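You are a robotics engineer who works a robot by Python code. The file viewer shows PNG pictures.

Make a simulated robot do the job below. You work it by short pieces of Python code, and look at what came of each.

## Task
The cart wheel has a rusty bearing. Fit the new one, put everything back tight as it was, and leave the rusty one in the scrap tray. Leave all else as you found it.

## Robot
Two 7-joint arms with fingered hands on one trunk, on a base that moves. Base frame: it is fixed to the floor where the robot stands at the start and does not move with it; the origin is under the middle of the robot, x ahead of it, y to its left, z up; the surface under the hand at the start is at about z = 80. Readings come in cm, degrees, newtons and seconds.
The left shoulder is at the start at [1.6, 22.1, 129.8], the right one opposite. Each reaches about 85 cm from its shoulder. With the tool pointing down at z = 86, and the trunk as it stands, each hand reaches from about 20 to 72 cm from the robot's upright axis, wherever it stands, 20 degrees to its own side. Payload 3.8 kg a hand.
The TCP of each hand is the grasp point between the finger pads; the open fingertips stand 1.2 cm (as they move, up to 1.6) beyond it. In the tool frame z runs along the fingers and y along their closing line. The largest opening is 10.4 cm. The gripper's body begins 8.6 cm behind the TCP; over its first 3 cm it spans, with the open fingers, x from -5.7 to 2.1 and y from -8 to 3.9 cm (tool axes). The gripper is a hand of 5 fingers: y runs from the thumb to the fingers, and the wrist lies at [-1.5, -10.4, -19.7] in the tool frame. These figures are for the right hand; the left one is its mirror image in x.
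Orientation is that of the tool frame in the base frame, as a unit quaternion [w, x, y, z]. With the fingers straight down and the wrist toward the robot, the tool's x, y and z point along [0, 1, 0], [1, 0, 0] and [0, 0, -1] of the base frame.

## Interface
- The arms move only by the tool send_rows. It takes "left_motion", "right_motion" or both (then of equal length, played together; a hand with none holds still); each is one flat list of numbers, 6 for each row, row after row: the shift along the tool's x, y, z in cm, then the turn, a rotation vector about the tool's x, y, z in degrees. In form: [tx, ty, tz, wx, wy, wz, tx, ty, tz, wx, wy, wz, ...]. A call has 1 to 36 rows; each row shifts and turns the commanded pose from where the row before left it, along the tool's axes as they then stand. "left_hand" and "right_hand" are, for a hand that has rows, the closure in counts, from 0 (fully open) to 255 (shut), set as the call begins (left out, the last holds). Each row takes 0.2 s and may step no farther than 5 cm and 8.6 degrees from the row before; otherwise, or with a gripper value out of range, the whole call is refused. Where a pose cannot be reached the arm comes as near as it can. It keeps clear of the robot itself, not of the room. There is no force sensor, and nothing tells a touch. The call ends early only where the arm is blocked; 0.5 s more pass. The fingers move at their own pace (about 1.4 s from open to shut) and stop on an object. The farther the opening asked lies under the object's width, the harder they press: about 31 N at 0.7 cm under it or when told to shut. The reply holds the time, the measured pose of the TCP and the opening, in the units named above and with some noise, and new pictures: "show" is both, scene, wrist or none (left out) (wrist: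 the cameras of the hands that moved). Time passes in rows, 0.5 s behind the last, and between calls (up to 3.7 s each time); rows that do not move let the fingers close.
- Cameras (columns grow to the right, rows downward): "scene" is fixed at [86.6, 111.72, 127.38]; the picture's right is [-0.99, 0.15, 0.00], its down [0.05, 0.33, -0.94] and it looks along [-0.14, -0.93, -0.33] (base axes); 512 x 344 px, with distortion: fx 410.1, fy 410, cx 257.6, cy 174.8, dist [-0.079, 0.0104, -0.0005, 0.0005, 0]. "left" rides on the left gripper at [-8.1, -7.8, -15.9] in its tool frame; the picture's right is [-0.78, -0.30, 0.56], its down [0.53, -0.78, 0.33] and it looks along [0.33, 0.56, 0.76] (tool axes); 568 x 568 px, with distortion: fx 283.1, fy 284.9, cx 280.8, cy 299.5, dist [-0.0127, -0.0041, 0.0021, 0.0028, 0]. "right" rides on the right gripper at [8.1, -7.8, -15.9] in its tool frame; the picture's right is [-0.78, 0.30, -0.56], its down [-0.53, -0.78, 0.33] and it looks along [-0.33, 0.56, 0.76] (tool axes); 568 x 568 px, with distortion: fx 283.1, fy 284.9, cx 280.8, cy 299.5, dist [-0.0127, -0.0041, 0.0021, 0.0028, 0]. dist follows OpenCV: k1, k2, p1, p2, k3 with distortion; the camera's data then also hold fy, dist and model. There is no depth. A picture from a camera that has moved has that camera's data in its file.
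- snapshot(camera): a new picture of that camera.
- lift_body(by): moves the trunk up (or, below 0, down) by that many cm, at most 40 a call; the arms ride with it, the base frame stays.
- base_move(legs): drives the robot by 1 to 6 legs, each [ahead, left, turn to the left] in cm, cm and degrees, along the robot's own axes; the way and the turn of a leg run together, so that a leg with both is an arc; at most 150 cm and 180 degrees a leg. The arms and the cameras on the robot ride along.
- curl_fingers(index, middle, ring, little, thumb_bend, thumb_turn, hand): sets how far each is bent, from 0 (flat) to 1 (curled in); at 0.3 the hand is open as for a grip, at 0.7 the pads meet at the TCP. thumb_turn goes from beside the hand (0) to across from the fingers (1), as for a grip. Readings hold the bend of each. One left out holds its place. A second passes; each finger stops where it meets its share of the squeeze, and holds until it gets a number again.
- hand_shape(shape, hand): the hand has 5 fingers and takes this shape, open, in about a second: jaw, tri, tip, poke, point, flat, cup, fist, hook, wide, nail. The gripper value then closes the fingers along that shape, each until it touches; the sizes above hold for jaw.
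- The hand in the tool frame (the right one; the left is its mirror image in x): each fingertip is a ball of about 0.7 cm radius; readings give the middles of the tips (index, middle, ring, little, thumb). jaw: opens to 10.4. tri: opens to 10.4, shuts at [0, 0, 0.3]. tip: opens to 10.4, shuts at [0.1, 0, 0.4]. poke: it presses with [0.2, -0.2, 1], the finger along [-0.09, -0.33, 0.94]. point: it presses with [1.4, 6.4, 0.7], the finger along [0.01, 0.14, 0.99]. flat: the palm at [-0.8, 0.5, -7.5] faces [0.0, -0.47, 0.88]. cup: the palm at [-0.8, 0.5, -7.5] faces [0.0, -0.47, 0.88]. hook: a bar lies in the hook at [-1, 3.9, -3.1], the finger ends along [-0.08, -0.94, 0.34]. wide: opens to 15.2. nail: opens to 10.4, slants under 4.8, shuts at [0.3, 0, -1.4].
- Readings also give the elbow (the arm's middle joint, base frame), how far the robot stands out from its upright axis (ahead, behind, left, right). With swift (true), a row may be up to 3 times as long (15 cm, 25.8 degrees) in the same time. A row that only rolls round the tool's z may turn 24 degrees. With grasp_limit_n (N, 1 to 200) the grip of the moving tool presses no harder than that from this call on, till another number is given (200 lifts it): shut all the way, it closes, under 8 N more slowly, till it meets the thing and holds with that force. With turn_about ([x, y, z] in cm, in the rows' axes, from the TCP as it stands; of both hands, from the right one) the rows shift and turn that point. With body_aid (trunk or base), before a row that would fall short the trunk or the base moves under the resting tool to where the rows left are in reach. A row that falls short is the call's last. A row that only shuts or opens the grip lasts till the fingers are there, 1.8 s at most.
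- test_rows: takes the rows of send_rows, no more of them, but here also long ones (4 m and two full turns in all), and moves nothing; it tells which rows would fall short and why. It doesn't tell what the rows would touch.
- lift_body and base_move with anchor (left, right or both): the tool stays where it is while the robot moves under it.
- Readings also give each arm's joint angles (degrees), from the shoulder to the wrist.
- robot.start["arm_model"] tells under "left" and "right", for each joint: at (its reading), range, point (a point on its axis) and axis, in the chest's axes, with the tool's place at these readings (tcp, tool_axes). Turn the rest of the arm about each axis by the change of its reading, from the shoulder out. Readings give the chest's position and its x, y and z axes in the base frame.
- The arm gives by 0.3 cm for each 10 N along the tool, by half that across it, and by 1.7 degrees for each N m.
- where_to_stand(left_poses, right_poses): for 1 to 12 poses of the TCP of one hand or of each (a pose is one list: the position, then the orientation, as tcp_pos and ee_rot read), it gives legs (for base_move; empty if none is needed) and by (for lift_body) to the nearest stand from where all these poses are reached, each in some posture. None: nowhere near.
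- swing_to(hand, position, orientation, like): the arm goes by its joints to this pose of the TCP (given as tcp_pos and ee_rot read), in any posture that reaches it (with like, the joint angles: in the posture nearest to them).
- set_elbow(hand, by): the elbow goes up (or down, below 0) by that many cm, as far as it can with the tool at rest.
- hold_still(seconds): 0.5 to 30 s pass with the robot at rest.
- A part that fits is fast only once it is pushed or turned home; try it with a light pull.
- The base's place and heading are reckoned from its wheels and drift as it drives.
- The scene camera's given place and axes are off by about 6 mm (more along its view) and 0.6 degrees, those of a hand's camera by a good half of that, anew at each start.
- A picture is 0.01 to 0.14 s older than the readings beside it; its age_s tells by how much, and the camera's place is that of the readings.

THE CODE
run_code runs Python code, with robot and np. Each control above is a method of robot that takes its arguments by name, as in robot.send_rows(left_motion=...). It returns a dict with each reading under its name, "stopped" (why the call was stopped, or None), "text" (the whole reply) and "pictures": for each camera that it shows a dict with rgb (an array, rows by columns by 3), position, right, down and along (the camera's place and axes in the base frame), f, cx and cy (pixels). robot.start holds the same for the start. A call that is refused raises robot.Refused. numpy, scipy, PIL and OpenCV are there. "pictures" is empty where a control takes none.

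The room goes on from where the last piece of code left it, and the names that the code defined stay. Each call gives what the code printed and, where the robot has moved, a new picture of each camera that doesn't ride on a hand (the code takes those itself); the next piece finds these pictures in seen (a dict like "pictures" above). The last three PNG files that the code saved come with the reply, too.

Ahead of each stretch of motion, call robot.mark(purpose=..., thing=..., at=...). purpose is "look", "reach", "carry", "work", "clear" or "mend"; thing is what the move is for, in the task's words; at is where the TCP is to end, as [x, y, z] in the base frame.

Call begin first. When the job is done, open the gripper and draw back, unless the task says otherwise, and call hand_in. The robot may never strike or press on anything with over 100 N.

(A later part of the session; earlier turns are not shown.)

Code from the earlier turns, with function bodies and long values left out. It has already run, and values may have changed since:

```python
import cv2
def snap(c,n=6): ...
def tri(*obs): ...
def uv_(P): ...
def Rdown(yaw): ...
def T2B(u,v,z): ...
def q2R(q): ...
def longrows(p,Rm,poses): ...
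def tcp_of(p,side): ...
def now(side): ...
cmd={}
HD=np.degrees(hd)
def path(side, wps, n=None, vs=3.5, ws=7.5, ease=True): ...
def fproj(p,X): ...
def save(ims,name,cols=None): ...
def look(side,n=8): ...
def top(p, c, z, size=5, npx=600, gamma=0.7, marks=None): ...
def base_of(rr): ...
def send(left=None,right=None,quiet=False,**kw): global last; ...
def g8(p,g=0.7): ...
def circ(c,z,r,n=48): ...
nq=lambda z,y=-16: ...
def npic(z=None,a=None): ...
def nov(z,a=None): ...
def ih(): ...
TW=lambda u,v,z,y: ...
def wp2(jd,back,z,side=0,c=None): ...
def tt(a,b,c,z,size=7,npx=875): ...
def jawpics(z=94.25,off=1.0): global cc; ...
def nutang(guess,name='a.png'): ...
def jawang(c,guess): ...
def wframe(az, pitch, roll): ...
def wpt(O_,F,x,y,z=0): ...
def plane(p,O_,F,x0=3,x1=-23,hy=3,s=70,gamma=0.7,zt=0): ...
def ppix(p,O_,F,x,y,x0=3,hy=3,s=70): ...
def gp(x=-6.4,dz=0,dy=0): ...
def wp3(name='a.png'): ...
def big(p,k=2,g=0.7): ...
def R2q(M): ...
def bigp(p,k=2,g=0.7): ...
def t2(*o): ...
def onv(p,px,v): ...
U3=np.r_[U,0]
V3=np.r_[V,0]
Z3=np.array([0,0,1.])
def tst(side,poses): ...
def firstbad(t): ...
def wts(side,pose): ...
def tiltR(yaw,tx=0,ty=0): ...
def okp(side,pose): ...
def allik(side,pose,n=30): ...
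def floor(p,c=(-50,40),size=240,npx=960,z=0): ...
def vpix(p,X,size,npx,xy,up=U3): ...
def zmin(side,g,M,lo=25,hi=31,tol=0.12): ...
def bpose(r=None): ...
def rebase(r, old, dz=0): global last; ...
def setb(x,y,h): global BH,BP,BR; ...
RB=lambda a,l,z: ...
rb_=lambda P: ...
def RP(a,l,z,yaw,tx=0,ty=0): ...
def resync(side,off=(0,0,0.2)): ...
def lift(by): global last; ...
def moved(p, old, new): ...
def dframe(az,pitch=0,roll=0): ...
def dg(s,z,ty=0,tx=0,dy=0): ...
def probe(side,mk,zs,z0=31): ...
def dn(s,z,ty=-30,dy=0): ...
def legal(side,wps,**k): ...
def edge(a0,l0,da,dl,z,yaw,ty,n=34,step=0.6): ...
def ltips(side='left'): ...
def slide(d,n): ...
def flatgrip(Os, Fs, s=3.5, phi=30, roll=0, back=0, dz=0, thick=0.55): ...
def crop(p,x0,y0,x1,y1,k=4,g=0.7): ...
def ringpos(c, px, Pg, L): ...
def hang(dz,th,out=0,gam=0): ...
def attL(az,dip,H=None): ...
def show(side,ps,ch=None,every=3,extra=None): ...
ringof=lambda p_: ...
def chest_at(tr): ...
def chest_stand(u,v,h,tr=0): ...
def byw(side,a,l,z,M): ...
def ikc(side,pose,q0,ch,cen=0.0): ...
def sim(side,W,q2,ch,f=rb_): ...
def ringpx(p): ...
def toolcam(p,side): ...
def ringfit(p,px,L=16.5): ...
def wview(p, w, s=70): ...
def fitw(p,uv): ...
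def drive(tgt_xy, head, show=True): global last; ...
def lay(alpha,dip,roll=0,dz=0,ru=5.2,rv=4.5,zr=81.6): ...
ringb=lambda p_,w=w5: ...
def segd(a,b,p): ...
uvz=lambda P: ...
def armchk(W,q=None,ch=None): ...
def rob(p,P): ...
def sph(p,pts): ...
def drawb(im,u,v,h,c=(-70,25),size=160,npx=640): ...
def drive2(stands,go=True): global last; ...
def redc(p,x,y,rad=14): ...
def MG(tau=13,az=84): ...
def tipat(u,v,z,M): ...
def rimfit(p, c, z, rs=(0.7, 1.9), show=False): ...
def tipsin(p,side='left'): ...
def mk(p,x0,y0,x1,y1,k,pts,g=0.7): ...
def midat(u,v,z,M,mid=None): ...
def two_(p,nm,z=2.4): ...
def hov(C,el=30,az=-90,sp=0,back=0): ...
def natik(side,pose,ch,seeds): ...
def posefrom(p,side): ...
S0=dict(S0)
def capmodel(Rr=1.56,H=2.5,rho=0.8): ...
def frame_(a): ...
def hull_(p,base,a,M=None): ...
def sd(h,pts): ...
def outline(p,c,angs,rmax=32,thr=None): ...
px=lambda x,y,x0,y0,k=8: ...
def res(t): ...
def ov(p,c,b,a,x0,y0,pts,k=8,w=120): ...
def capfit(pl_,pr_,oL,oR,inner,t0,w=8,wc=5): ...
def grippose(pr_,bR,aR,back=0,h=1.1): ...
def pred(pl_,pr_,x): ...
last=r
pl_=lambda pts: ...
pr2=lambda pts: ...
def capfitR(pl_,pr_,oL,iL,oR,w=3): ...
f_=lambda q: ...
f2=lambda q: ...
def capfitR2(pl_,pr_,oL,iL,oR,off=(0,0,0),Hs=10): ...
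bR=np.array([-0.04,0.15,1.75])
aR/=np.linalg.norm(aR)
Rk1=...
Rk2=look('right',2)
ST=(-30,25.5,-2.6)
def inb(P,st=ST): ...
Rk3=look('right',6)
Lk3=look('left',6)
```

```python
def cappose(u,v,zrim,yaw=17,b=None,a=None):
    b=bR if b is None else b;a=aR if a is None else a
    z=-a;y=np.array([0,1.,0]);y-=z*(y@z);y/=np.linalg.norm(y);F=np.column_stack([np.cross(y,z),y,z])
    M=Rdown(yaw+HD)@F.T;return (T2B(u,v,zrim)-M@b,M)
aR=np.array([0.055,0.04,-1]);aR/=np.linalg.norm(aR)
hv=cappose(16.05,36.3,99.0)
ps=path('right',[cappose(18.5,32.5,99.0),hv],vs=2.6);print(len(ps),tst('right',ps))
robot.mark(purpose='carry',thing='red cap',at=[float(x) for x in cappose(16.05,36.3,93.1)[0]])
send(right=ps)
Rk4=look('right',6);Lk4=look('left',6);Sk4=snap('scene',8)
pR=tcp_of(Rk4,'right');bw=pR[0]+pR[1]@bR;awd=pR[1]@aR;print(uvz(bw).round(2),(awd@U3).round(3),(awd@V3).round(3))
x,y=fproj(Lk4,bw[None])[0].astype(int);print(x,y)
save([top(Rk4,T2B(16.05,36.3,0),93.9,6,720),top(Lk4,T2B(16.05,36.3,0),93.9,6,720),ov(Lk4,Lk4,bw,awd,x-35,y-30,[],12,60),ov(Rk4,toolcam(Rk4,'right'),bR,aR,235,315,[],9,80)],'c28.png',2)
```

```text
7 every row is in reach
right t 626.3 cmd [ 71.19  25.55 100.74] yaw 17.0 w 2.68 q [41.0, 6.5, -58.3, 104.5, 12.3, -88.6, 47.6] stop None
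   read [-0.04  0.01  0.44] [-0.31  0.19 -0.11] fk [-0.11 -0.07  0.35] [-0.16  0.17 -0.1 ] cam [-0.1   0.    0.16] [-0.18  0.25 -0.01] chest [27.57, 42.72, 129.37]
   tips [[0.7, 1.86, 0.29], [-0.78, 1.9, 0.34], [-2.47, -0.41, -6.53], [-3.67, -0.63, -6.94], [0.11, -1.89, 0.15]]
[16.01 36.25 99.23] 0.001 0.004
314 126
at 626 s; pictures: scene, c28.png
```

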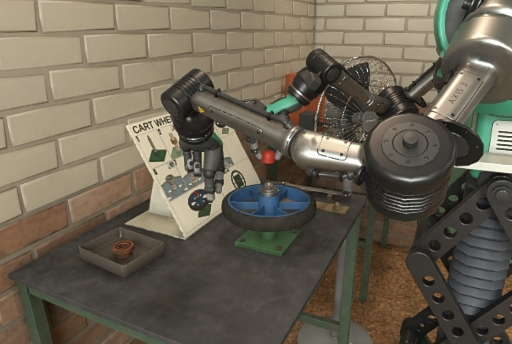

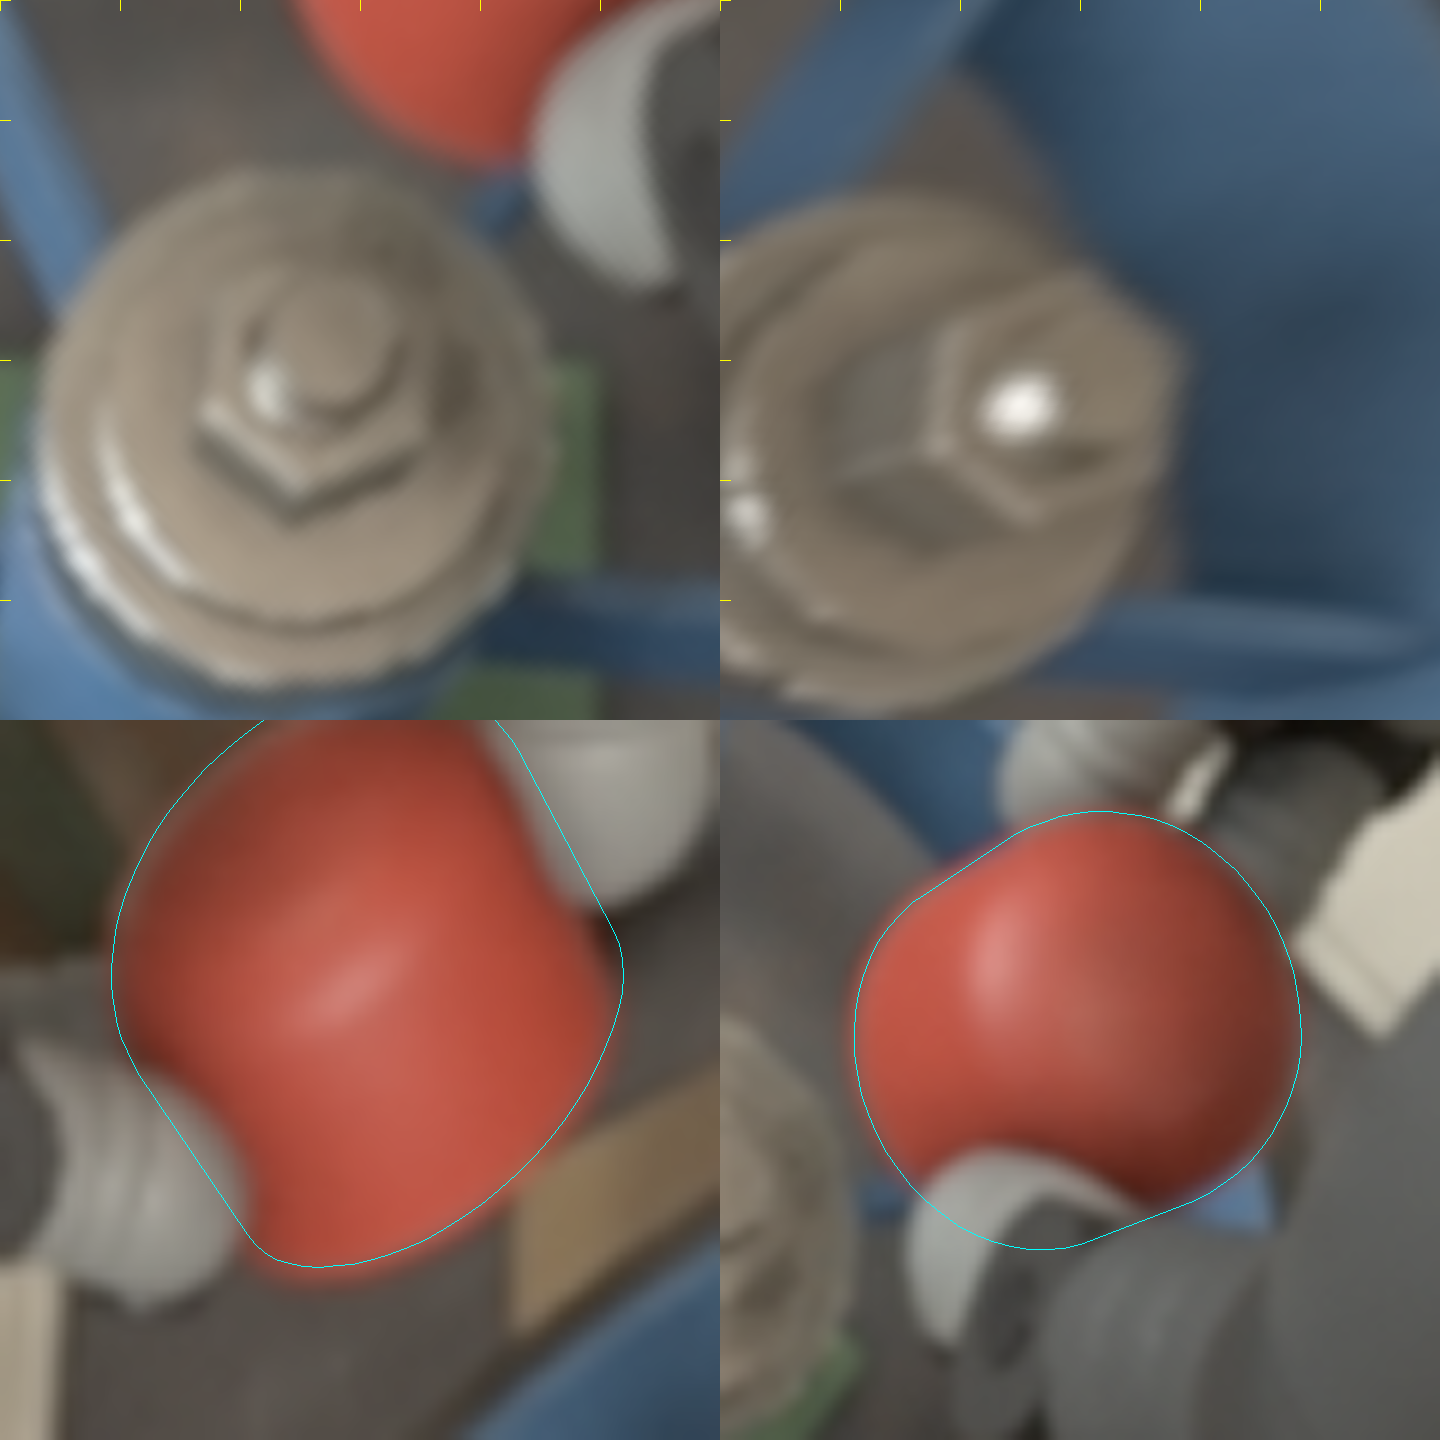

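```python
gu,gv=15.98,36.55
ps=path('right',[cappose(gu,gv,96.5),cappose(gu,gv,94.7)],n=5)
send(right=ps)
Rk5=look('right',6);Lk5=look('left',6);Sk5=snap('scene',10)
pR=tcp_of(Rk5,'right');bw=pR[0]+pR[1]@bR;awd=pR[1]@aR;print(uvz(bw).round(2))
def redcen(p,x0=255,x1=285,y0=140,y1=198):
    a=p['rgbf'][y0:y1,x0:x1];s=np.clip(a[...,0]-1.6*a[...,1]-10,0,None);s=np.minimum(s/np.percentile(s[s>5],50),1);yy,xx=np.mgrid[y0:y1,x0:x1]
    return np.array([(s*xx).sum(),(s*yy).sum()])/s.sum(),s.sum()
print('start',redcen(S0,y1=191),'now',redcen(Sk5),'hover',redcen(Sk4))
print(fproj(Sk5,np.array([T2B(15.6,37.4,z) for z in (94.3,96.2,100.5)]+[T2B(16.6,37.4,94.3),T2B(15.6,38.4,94.3)])).round(2))
x,y=fproj(Lk5,bw[None])[0].astype(int)
save([crop(S0,249,162,289,202,18),crop(Sk5,249,162,289,202,18),ov(Lk5,Lk5,bw,awd,x-45,y-40,[],8,90),ov(Rk5,toolcam(Rk5,'right'),bR,aR,220,315,[],8,90)],'c29.png',2)
```

```text
right t 627.7 cmd [71.27 25.8  96.44] yaw 17.0 w 2.68 q [38.5, 7.8, -61.2, 101.2, 10.0, -82.4, 49.2] stop None
   read [ 0.12 -0.05  0.3 ] [-0.06  0.23 -0.1 ] fk [-0.   -0.13  0.35] [-0.15  0.1  -0.01] cam [ 0.05 -0.13  0.11] [-0.18  0.23  0.1 ] chest [27.57, 42.7, 129.39]
   tips [[0.7, 1.86, 0.29], [-0.78, 1.9, 0.34], [-2.47, -0.41, -6.53], [-3.67, -0.63, -6.94], [0.11, -1.89, 0.15]]
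[16.06 36.5  94.89]
start (array([268.62758409, 182.75643833]), np.float64(145.4267515923567)) now (array([267.23650403, 175.02268855]), np.float64(133.50680898049316)) hover (array([267.8766777 , 156.73598937]), np.float64(137.5178399228544))
[[267.13 186.11]
 [267.19 178.18]
 [267.35 159.82]
 [263.11 185.42]
 [265.27 187.56]]
at 628 s; pictures: scene, c29.png
```

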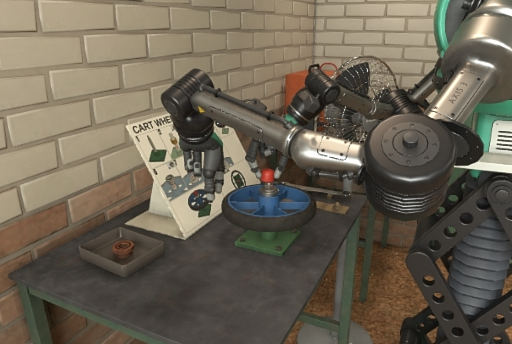

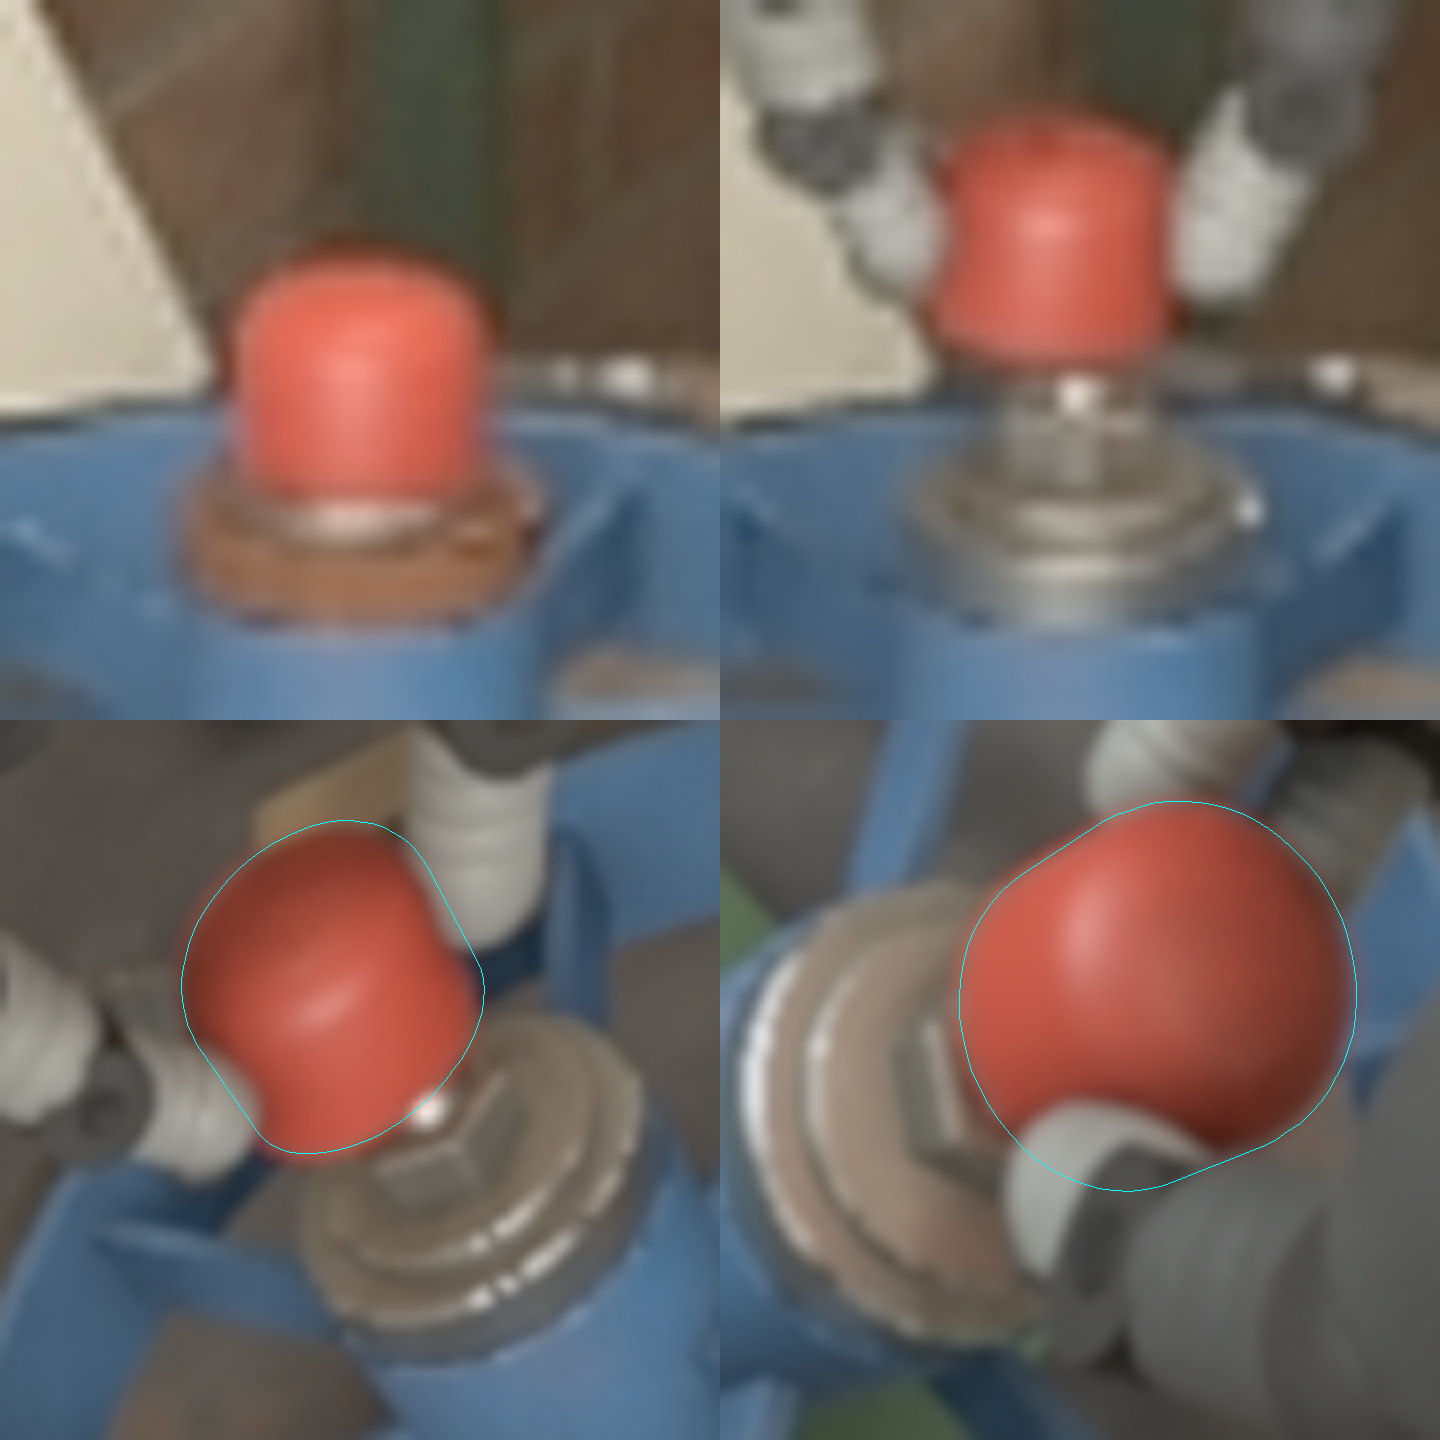

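```python
c0=T2B(15.9,36.5,0)
def topc(p,z,rs,c=c0,size=7,n=840):
    o=top(p,c,z,size,n)
    for r_ in rs: cv2.circle(o,(n//2,n//2),int(r_*n/size),(0,255,0),1)
    return o
save([topc(Rk5,93.1,[1.7]),topc(Rk5,92.7,[2.2]),topc(Rk5,94.95,[1.55]),topc(Lk5,93.1,[1.7]),topc(Lk5,92.7,[2.2]),topc(Lk5,94.95,[1.55])],'c30.png',3)
print(uv_(Rk5['position']),uv_(Lk5['position']))
```

```text
[[  5.69674985  40.86639677 112.59644543]] [[  8.2194922   59.23831912 114.36209002]]
at 628 s; pictures: none, as the robot has not moved
```

View /workdir/runs/start0/c30.png

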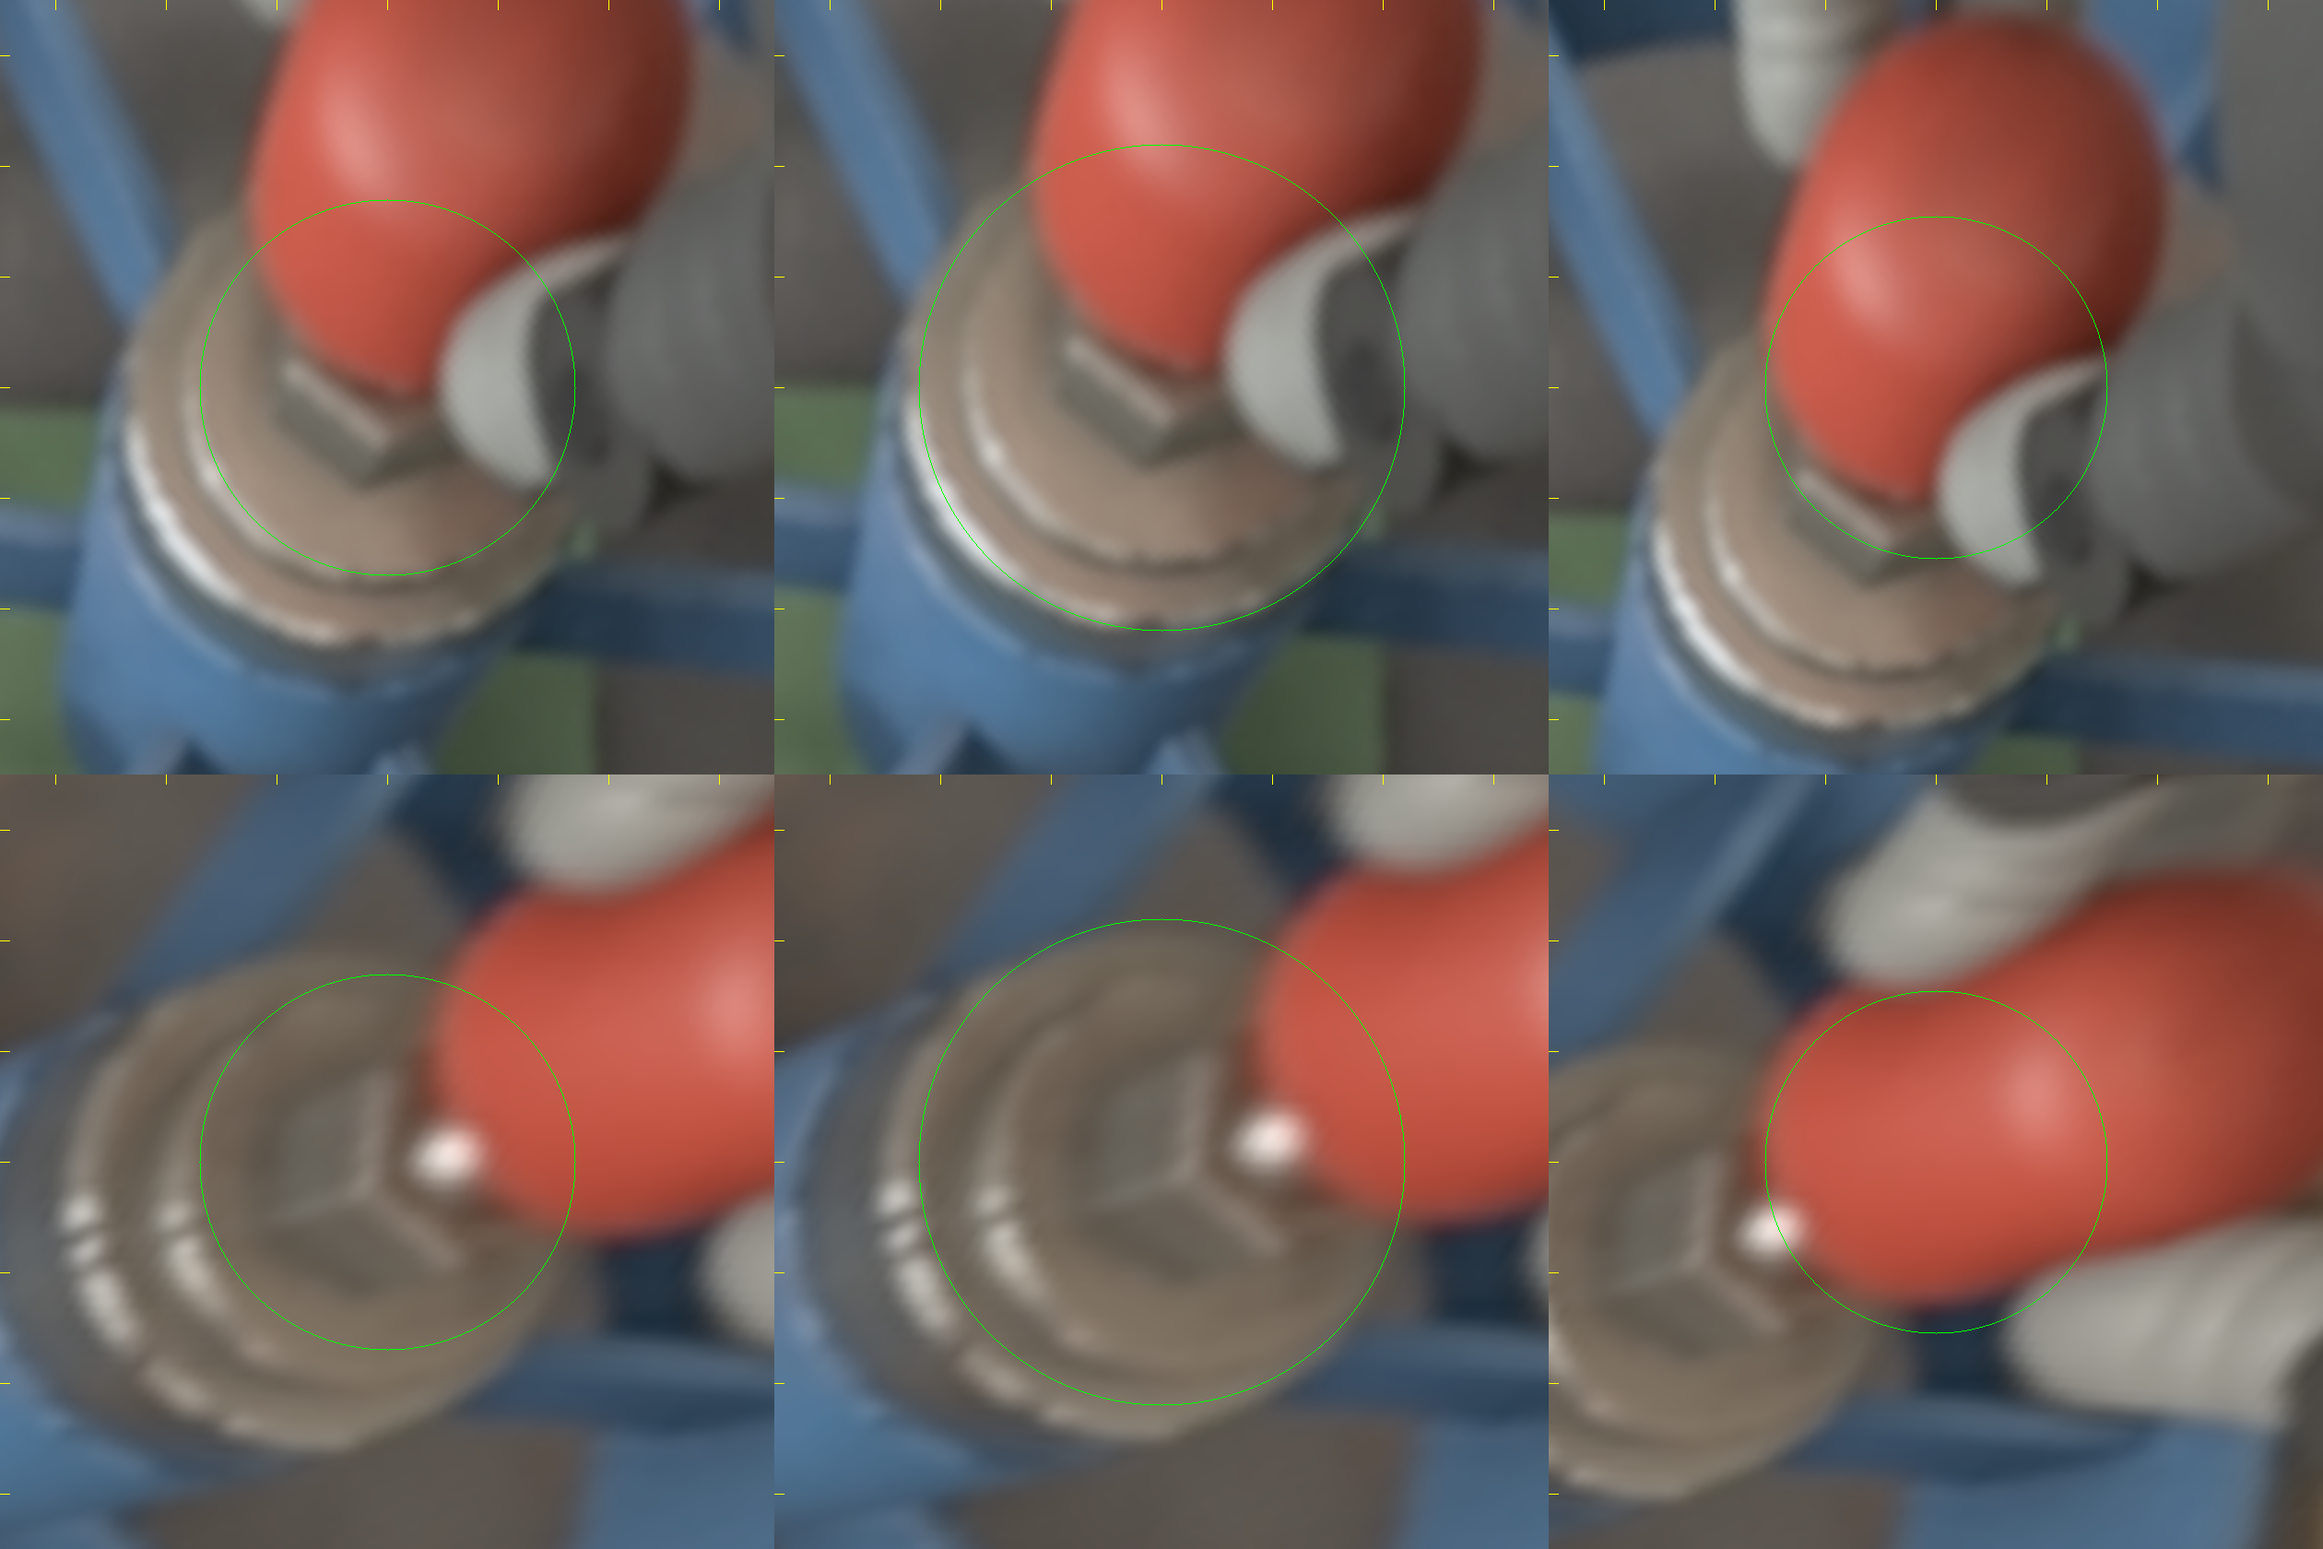

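```python
aR=np.array([0.055,0.015,-1]);aR/=np.linalg.norm(aR)
gu,gv=15.98-0.37,36.55+0.07
ps=path('right',[cappose(gu,gv,94.45),cappose(gu,gv,93.45)],n=5,vs=0.5)
robot.mark(purpose='work',thing='red cap',at=[float(x) for x in cappose(gu,gv,92.8)[0]])
send(right=ps)
def chk(nm):
    global Rk,Lk,Sk
    Rk=look('right',4);Lk=look('left',4);Sk=snap('scene',10)
    pR=tcp_of(Rk,'right');bw=pR[0]+pR[1]@bR;awd=pR[1]@aR;print('rim',uvz(bw).round(2),'scene',redcen(Sk,y1=191),'start',redcen(S0,y1=191))
    x,y=fproj(Lk,T2B(15.8,36.6,93.5)[None])[0].astype(int)
    save([crop(S0,249,162,289,202,18),crop(Sk,249,162,289,202,18),ov(Lk,Lk,bw,awd,x-48,y-50,[],8,90),ov(Rk,toolcam(Rk,'right'),bR,aR,220,315,[],8,90)],nm,2)
chk('c31.png')
```

```text
right t 629.1 cmd [71.05 26.05 95.2 ] yaw 17.0 w 2.73 q [37.7, 7.4, -61.7, 99.8, 9.9, -81.9, 49.4] stop None
   read [-0.06  0.18  0.2 ] [-0.15 -0.03  0.03] fk [-0.04 -0.03  0.26] [-0.22  0.01 -0.15] cam [-0.09  0.18  0.1 ] [-0.16  0.07 -0.  ] chest [27.56, 42.7, 129.39]
   tips [[0.7, 1.86, 0.29], [-0.73, 1.89, 0.11], [-2.47, -0.41, -6.53], [-3.67, -0.63, -6.94], [0.11, -1.89, 0.15]]
rim [15.53 36.66 93.59] scene (array([268.62428329, 181.15870494]), np.float64(130.90816508844023)) start (array([268.62758409, 182.75643833]), np.float64(145.4267515923567))
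at 629 s; pictures: scene, c31.png
```

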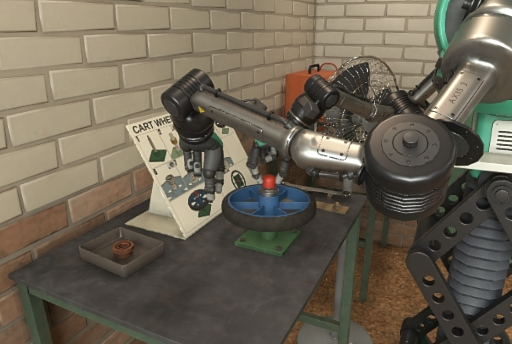

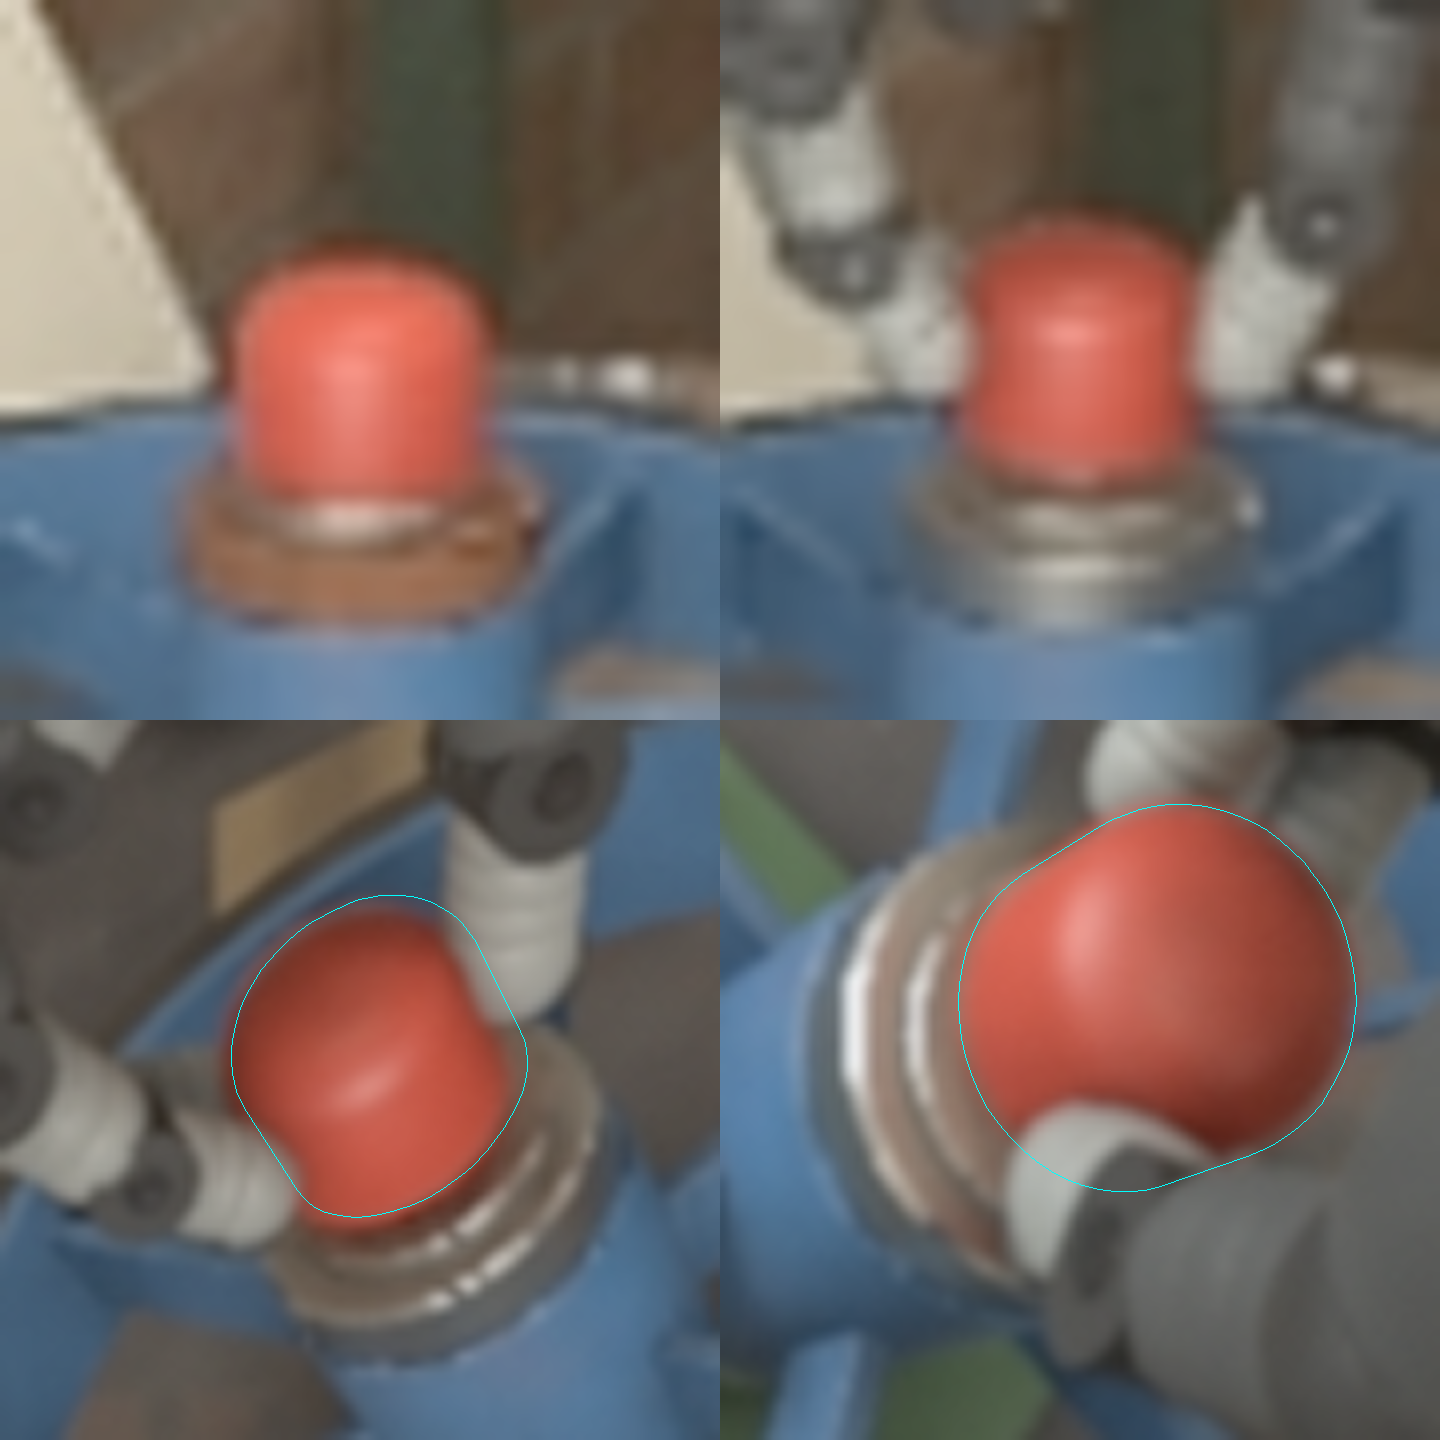

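```python
ps=[cappose(gu,gv,z) for z in (93.2,92.95,92.7,92.5,92.5)]
send(right=ps)
chk('c32.png')
```

```text
right t 630.3 cmd [71.05 26.05 94.25] yaw 17.0 w 2.76 q [37.3, 7.4, -61.9, 99.0, 9.5, -80.8, 49.4] stop None
   read [-0.04  0.05  0.57] [-0.09 -0.13  0.03] fk [ 0.02 -0.02  0.66] [-0.22 -0.12 -0.1 ] cam [-0.11  0.06  0.44] [-0.15 -0.04 -0.02] chest [27.47, 42.73, 129.44]
   tips [[0.7, 1.86, 0.29], [-0.98, 1.94, 0.27], [-2.47, -0.41, -6.53], [-3.67, -0.63, -6.94], [-0.02, -1.91, 0.12]]
rim [15.58 36.62 92.92] scene (array([268.50430115, 182.82511829]), np.float64(129.83418553688824)) start (array([268.62758409, 182.75643833]), np.float64(145.4267515923567))
at 630 s; pictures: scene, c32.png
```

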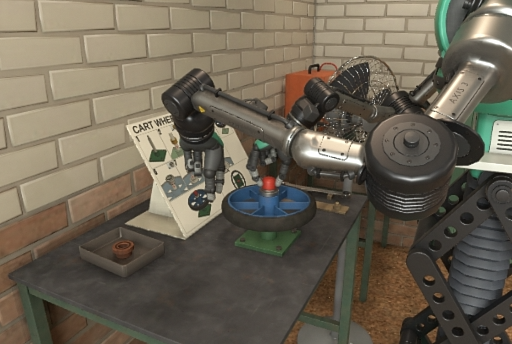

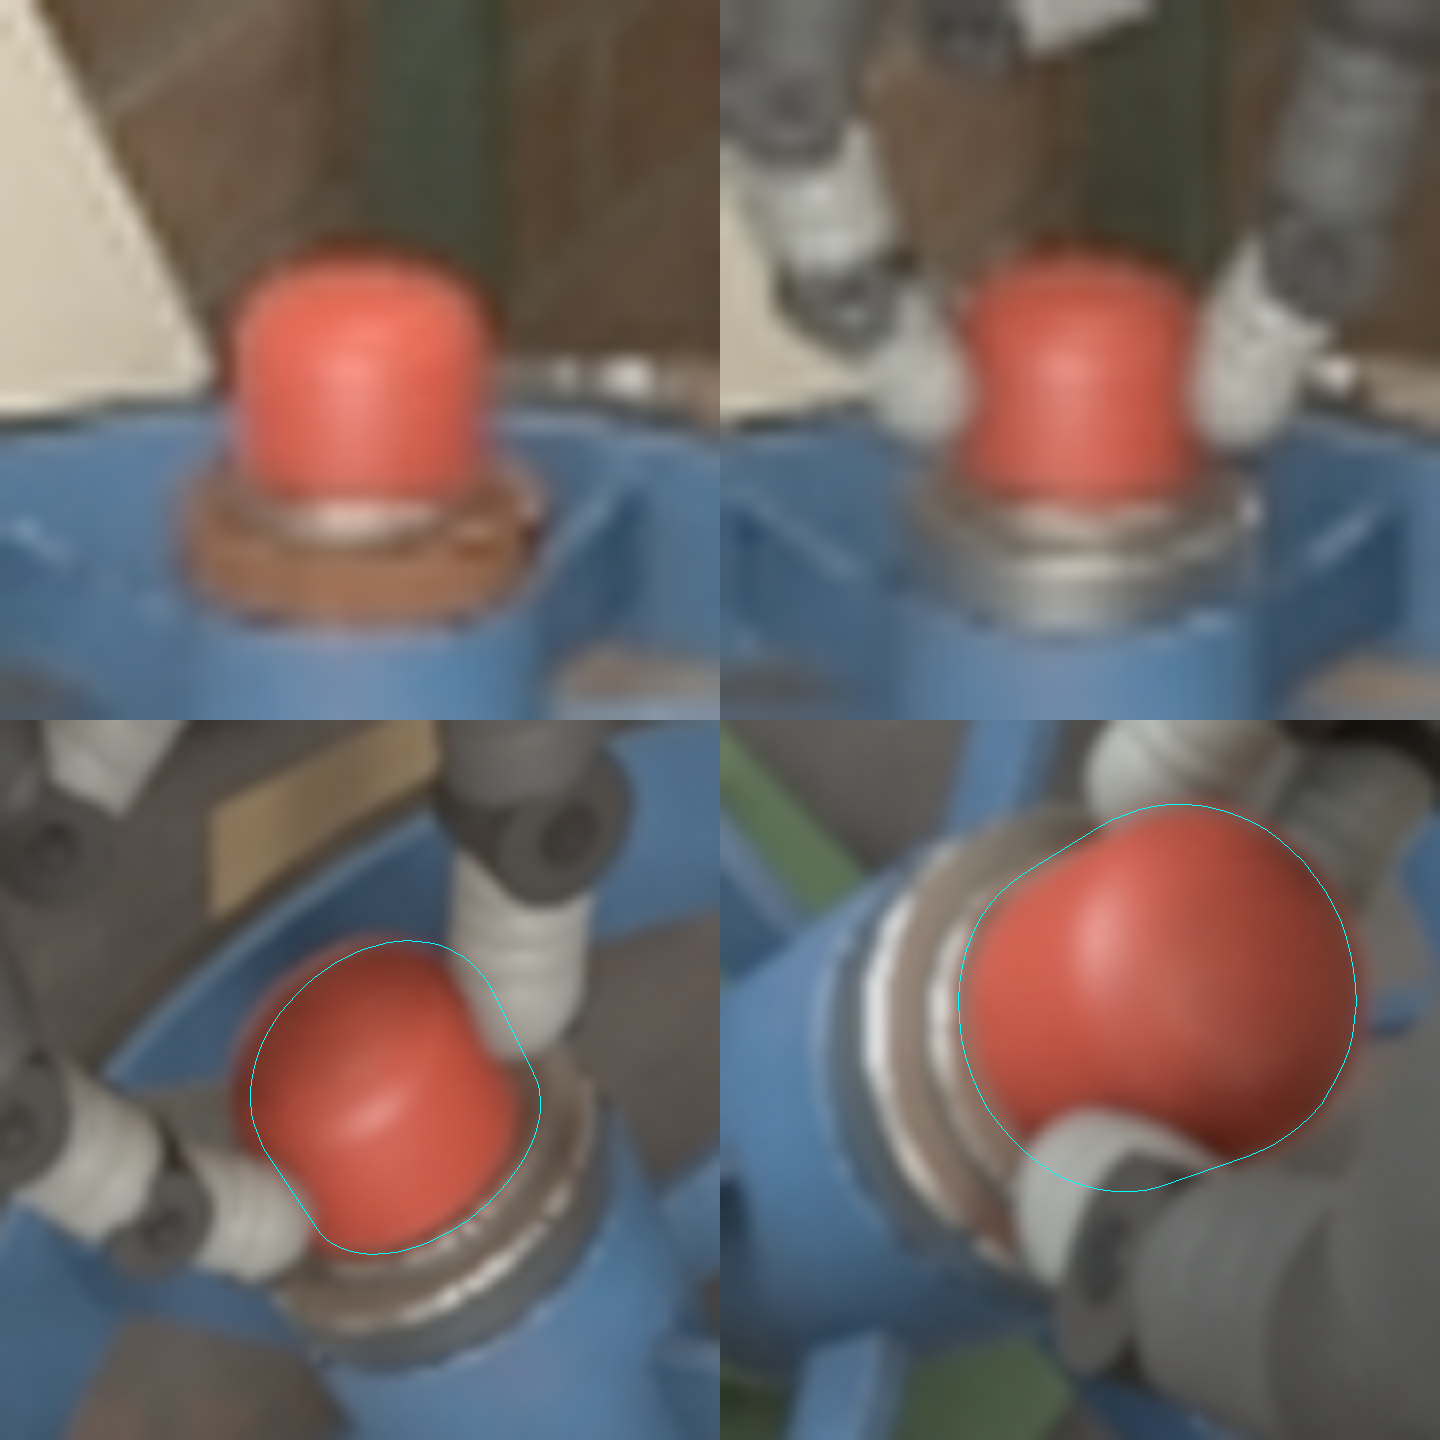

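```python
send(right=[cappose(gu,gv,z) for z in (92.4,92.25,92.15,92.15)],grasp_limit_n=20)
Sp=snap('scene',8);print('pressed',redcen(Sp,y1=191));d_press=np.mean([now('right')[0]-cmd['right'][0] for i in range(4)],0);print(d_press.round(2))
send(right=[cappose(gu,gv,z) for z in (92.45,92.7,92.85)])
Sp2=snap('scene',8);print('eased',redcen(Sp2,y1=191),np.mean([now('right')[0]-cmd['right'][0] for i in range(4)],0).round(2))
```

```text
right t 631.2 cmd [71.05 26.05 93.9 ] yaw 17.0 w 2.51 q [37.2, 7.4, -61.9, 98.7, 9.4, -80.4, 49.4] stop None
   read [0.02 0.09 0.79] [-0.11 -0.28 -0.14] fk [ 0.   -0.05  0.85] [-0.17 -0.23 -0.13] cam [ 0.11 -0.04  0.62] [-0.1  -0.26 -0.02] chest [27.35, 42.75, 129.43]
   tips [[0.79, 1.84, 0.37], [-0.94, 1.8, 0.2], [-2.47, -0.41, -6.53], [-3.67, -0.63, -6.94], [-0.02, -1.91, 0.12]]
pressed (array([268.73790139, 183.10332308]), np.float64(126.63874970174182))
[ 0.11 -0.04  0.62]
right t 632.0 cmd [71.05 26.05 94.6 ] yaw 17.0 w 2.46 q [37.2, 7.4, -61.8, 99.2, 9.6, -81.1, 49.3] stop None
   read [0.01 0.08 0.21] [-0.22  0.06 -0.06] fk [ 0.   -0.    0.25] [-0.14  0.12 -0.07] cam [-0.1   0.07  0.13] [-0.13  0.14 -0.02] chest [27.6, 42.7, 129.39]
   tips [[0.79, 1.84, 0.37], [-0.77, 1.93, 0.26], [-2.47, -0.41, -6.53], [-3.67, -0.63, -6.94], [-0.02, -1.91, 0.12]]
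eased (array([268.75016611, 183.1000857 ]), np.float64(127.38062034142823)) [-0.1   0.07  0.13]
at 632 s; pictures: scene
```

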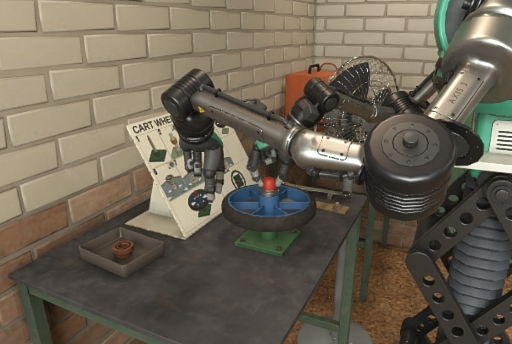

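```python
send(right=[cappose(gu,gv,z) for z in (93.0,93.12)])
Sp3=snap('scene',10);print('pulled',redcen(Sp3,y1=191),np.mean([now('right')[0]-cmd['right'][0] for i in range(4)],0).round(2))
def edges(p):
    a=p['rgbf'][170:195,266:272].mean(1);s=(a[:,0]-1.4*a[:,1]);y=np.arange(170,195);yy=np.arange(170,194,0.02);ss=np.interp(yy,y,s);k=np.nonzero(ss>0.5*(np.median(s[9:16])+np.median(s[:3])))[0];return yy[k[0]].round(2),yy[k[-1]].round(2)
print([edges(p) for p in (S0,Sp,Sp2,Sp3)])
save([crop(p,249,162,289,202,14) for p in (S0,Sp2,Sp3)],'c33.png')
```

```text
right t 632.6 cmd [71.05 26.05 94.87] yaw 17.0 w 2.46 q [37.2, 7.4, -61.8, 99.3, 9.6, -81.2, 49.2] stop None
   read [-0.03  0.07 -0.01] [-0.2   0.22 -0.06] fk [-0.01  0.01  0.01] [-0.2   0.16  0.01] cam [-0.04 -0.09 -0.17] [-0.05  0.15 -0.  ] chest [27.64, 42.69, 129.39]
   tips [[0.87, 1.84, 0.32], [-0.86, 1.96, 0.31], [-2.47, -0.41, -6.53], [-3.67, -0.63, -6.94], [-0.02, -1.91, 0.12]]
pulled (array([268.71461201, 183.10881972]), np.float64(127.35865623210537)) [-0.04 -0.09 -0.17]
[(np.float64(176.02), np.float64(189.18)), (np.float64(176.66), np.float64(189.36)), (np.float64(176.58), np.float64(189.36)), (np.float64(176.56), np.float64(189.36))]
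at 633 s; pictures: scene, c33.png
```

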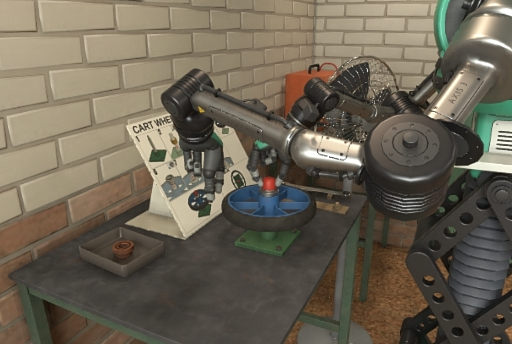

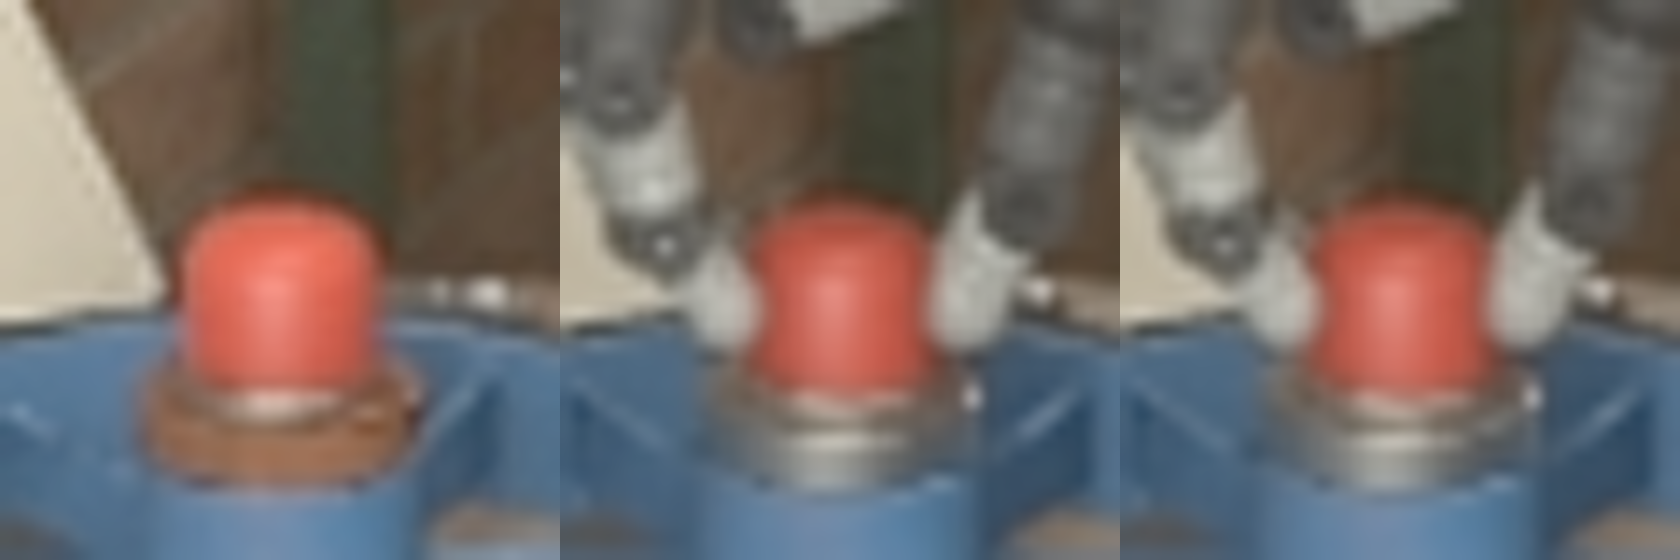

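```python
p_,M_=cmd['right'];pl0,Ml0=cmd['left']
robot.mark(purpose='clear',thing='red cap',at=[float(x) for x in T2B(6,33,108)])
send(right=[(p_-0.2*Z3,M_),(p_-0.2*Z3,M_),(p_-0.2*Z3,M_)],right_hand=110,quiet=True)
print(last['right_grip_width'])
pr=path('right',[(p_+4*Z3,M_),(T2B(6,33,108),M_)],vs=3)
pl=path('left',[(T2B(11,60,106),Ml0)],n=len(pr))
t=robot.test_rows(left_motion=longrows(*cmd['left'],pl),right_motion=longrows(*cmd['right'],pr))['text'].split('\n')[0];print(t)
q,pts,e=ikc('right',pr[-1],np.array(last['right_joint angles']),base_of(last));print('right elbow',uvz(np.array(last['right_elbow'])).round(0),'->',uvz(pts[3]).round(0),q.round(0))
if t.startswith('every') and last['right_grip_width']>3.8:
    send(left=pl,right=pr,left_hand=0,right_hand=0)
    Rf=look('right',6);Lf=look('left',6);Sf=snap('scene',10)
    print(redcen(Sf,y1=191),redcen(S0,y1=191),[edges(p) for p in (S0,Sf)])
    save([cv2.resize(g8(p,0.8),None,fx=2,fy=2,interpolation=cv2.INTER_CUBIC) for p in (S0,Sf)],'c34.png')
    save([cv2.resize(g8(p,0.75),None,fx=1.6,fy=1.6,interpolation=cv2.INTER_CUBIC) for p in (Lf,Rf)],'c35.png')
```

```text
5.02
every row is in reach
right elbow [ -8.   2. 106.] -> [ -7.   2. 107.] [  40.    8.  -58.  128.   14. -109.   52.]
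left t 636.0 cmd [ 80.6   47.97 106.  ] yaw -66.5 w 9.8 q [-2.0, 62.8, 15.3, 109.9, 96.3, -85.5, -50.5] stop None
   read [ 0.07 -0.09  0.09] [-0.03  0.06  0.06] fk [ 0.04 -0.12  0.21] [ 0.02 -0.04 -0.03] cam [-0.12 -0.09  0.27] [0.07 0.06 0.02] chest [27.63, 42.71, 129.34]
   tips [[-0.98, 5.73, 0.34], [0.81, 5.92, 0.4], [2.48, -0.69, -5.44], [3.62, -0.86, -6.17], [-0.07, -5.91, 0.28]]
right t 636.0 cmd [ 61.25  28.48 108.  ] yaw 17.0 w 10.38 q [49.9, 13.1, -63.5, 127.4, 23.6, -107.1, 62.1] stop None
   read [0.13 0.11 0.47] [-0.18 -0.19 -0.14] fk [0.11 0.04 0.5 ] [-0.2  -0.12 -0.02] cam [0.16 0.06 0.42] [-0.2  -0.1  -0.07] chest [27.63, 42.71, 129.34]
   tips [[0.91, 5.79, 0.27], [-0.91, 5.98, 0.42], [-2.46, -0.71, -5.5], [-3.64, -0.78, -6.23], [0.1, -5.91, 0.16]]
(array([268.61909695, 182.82350352]), np.float64(143.69287211740038)) (array([268.62758409, 182.75643833]), np.float64(145.4267515923567)) [(np.float64(176.02), np.float64(189.18)), (np.float64(176.14), np.float64(189.26))]
at 648 s; pictures: scene, c35.png
```

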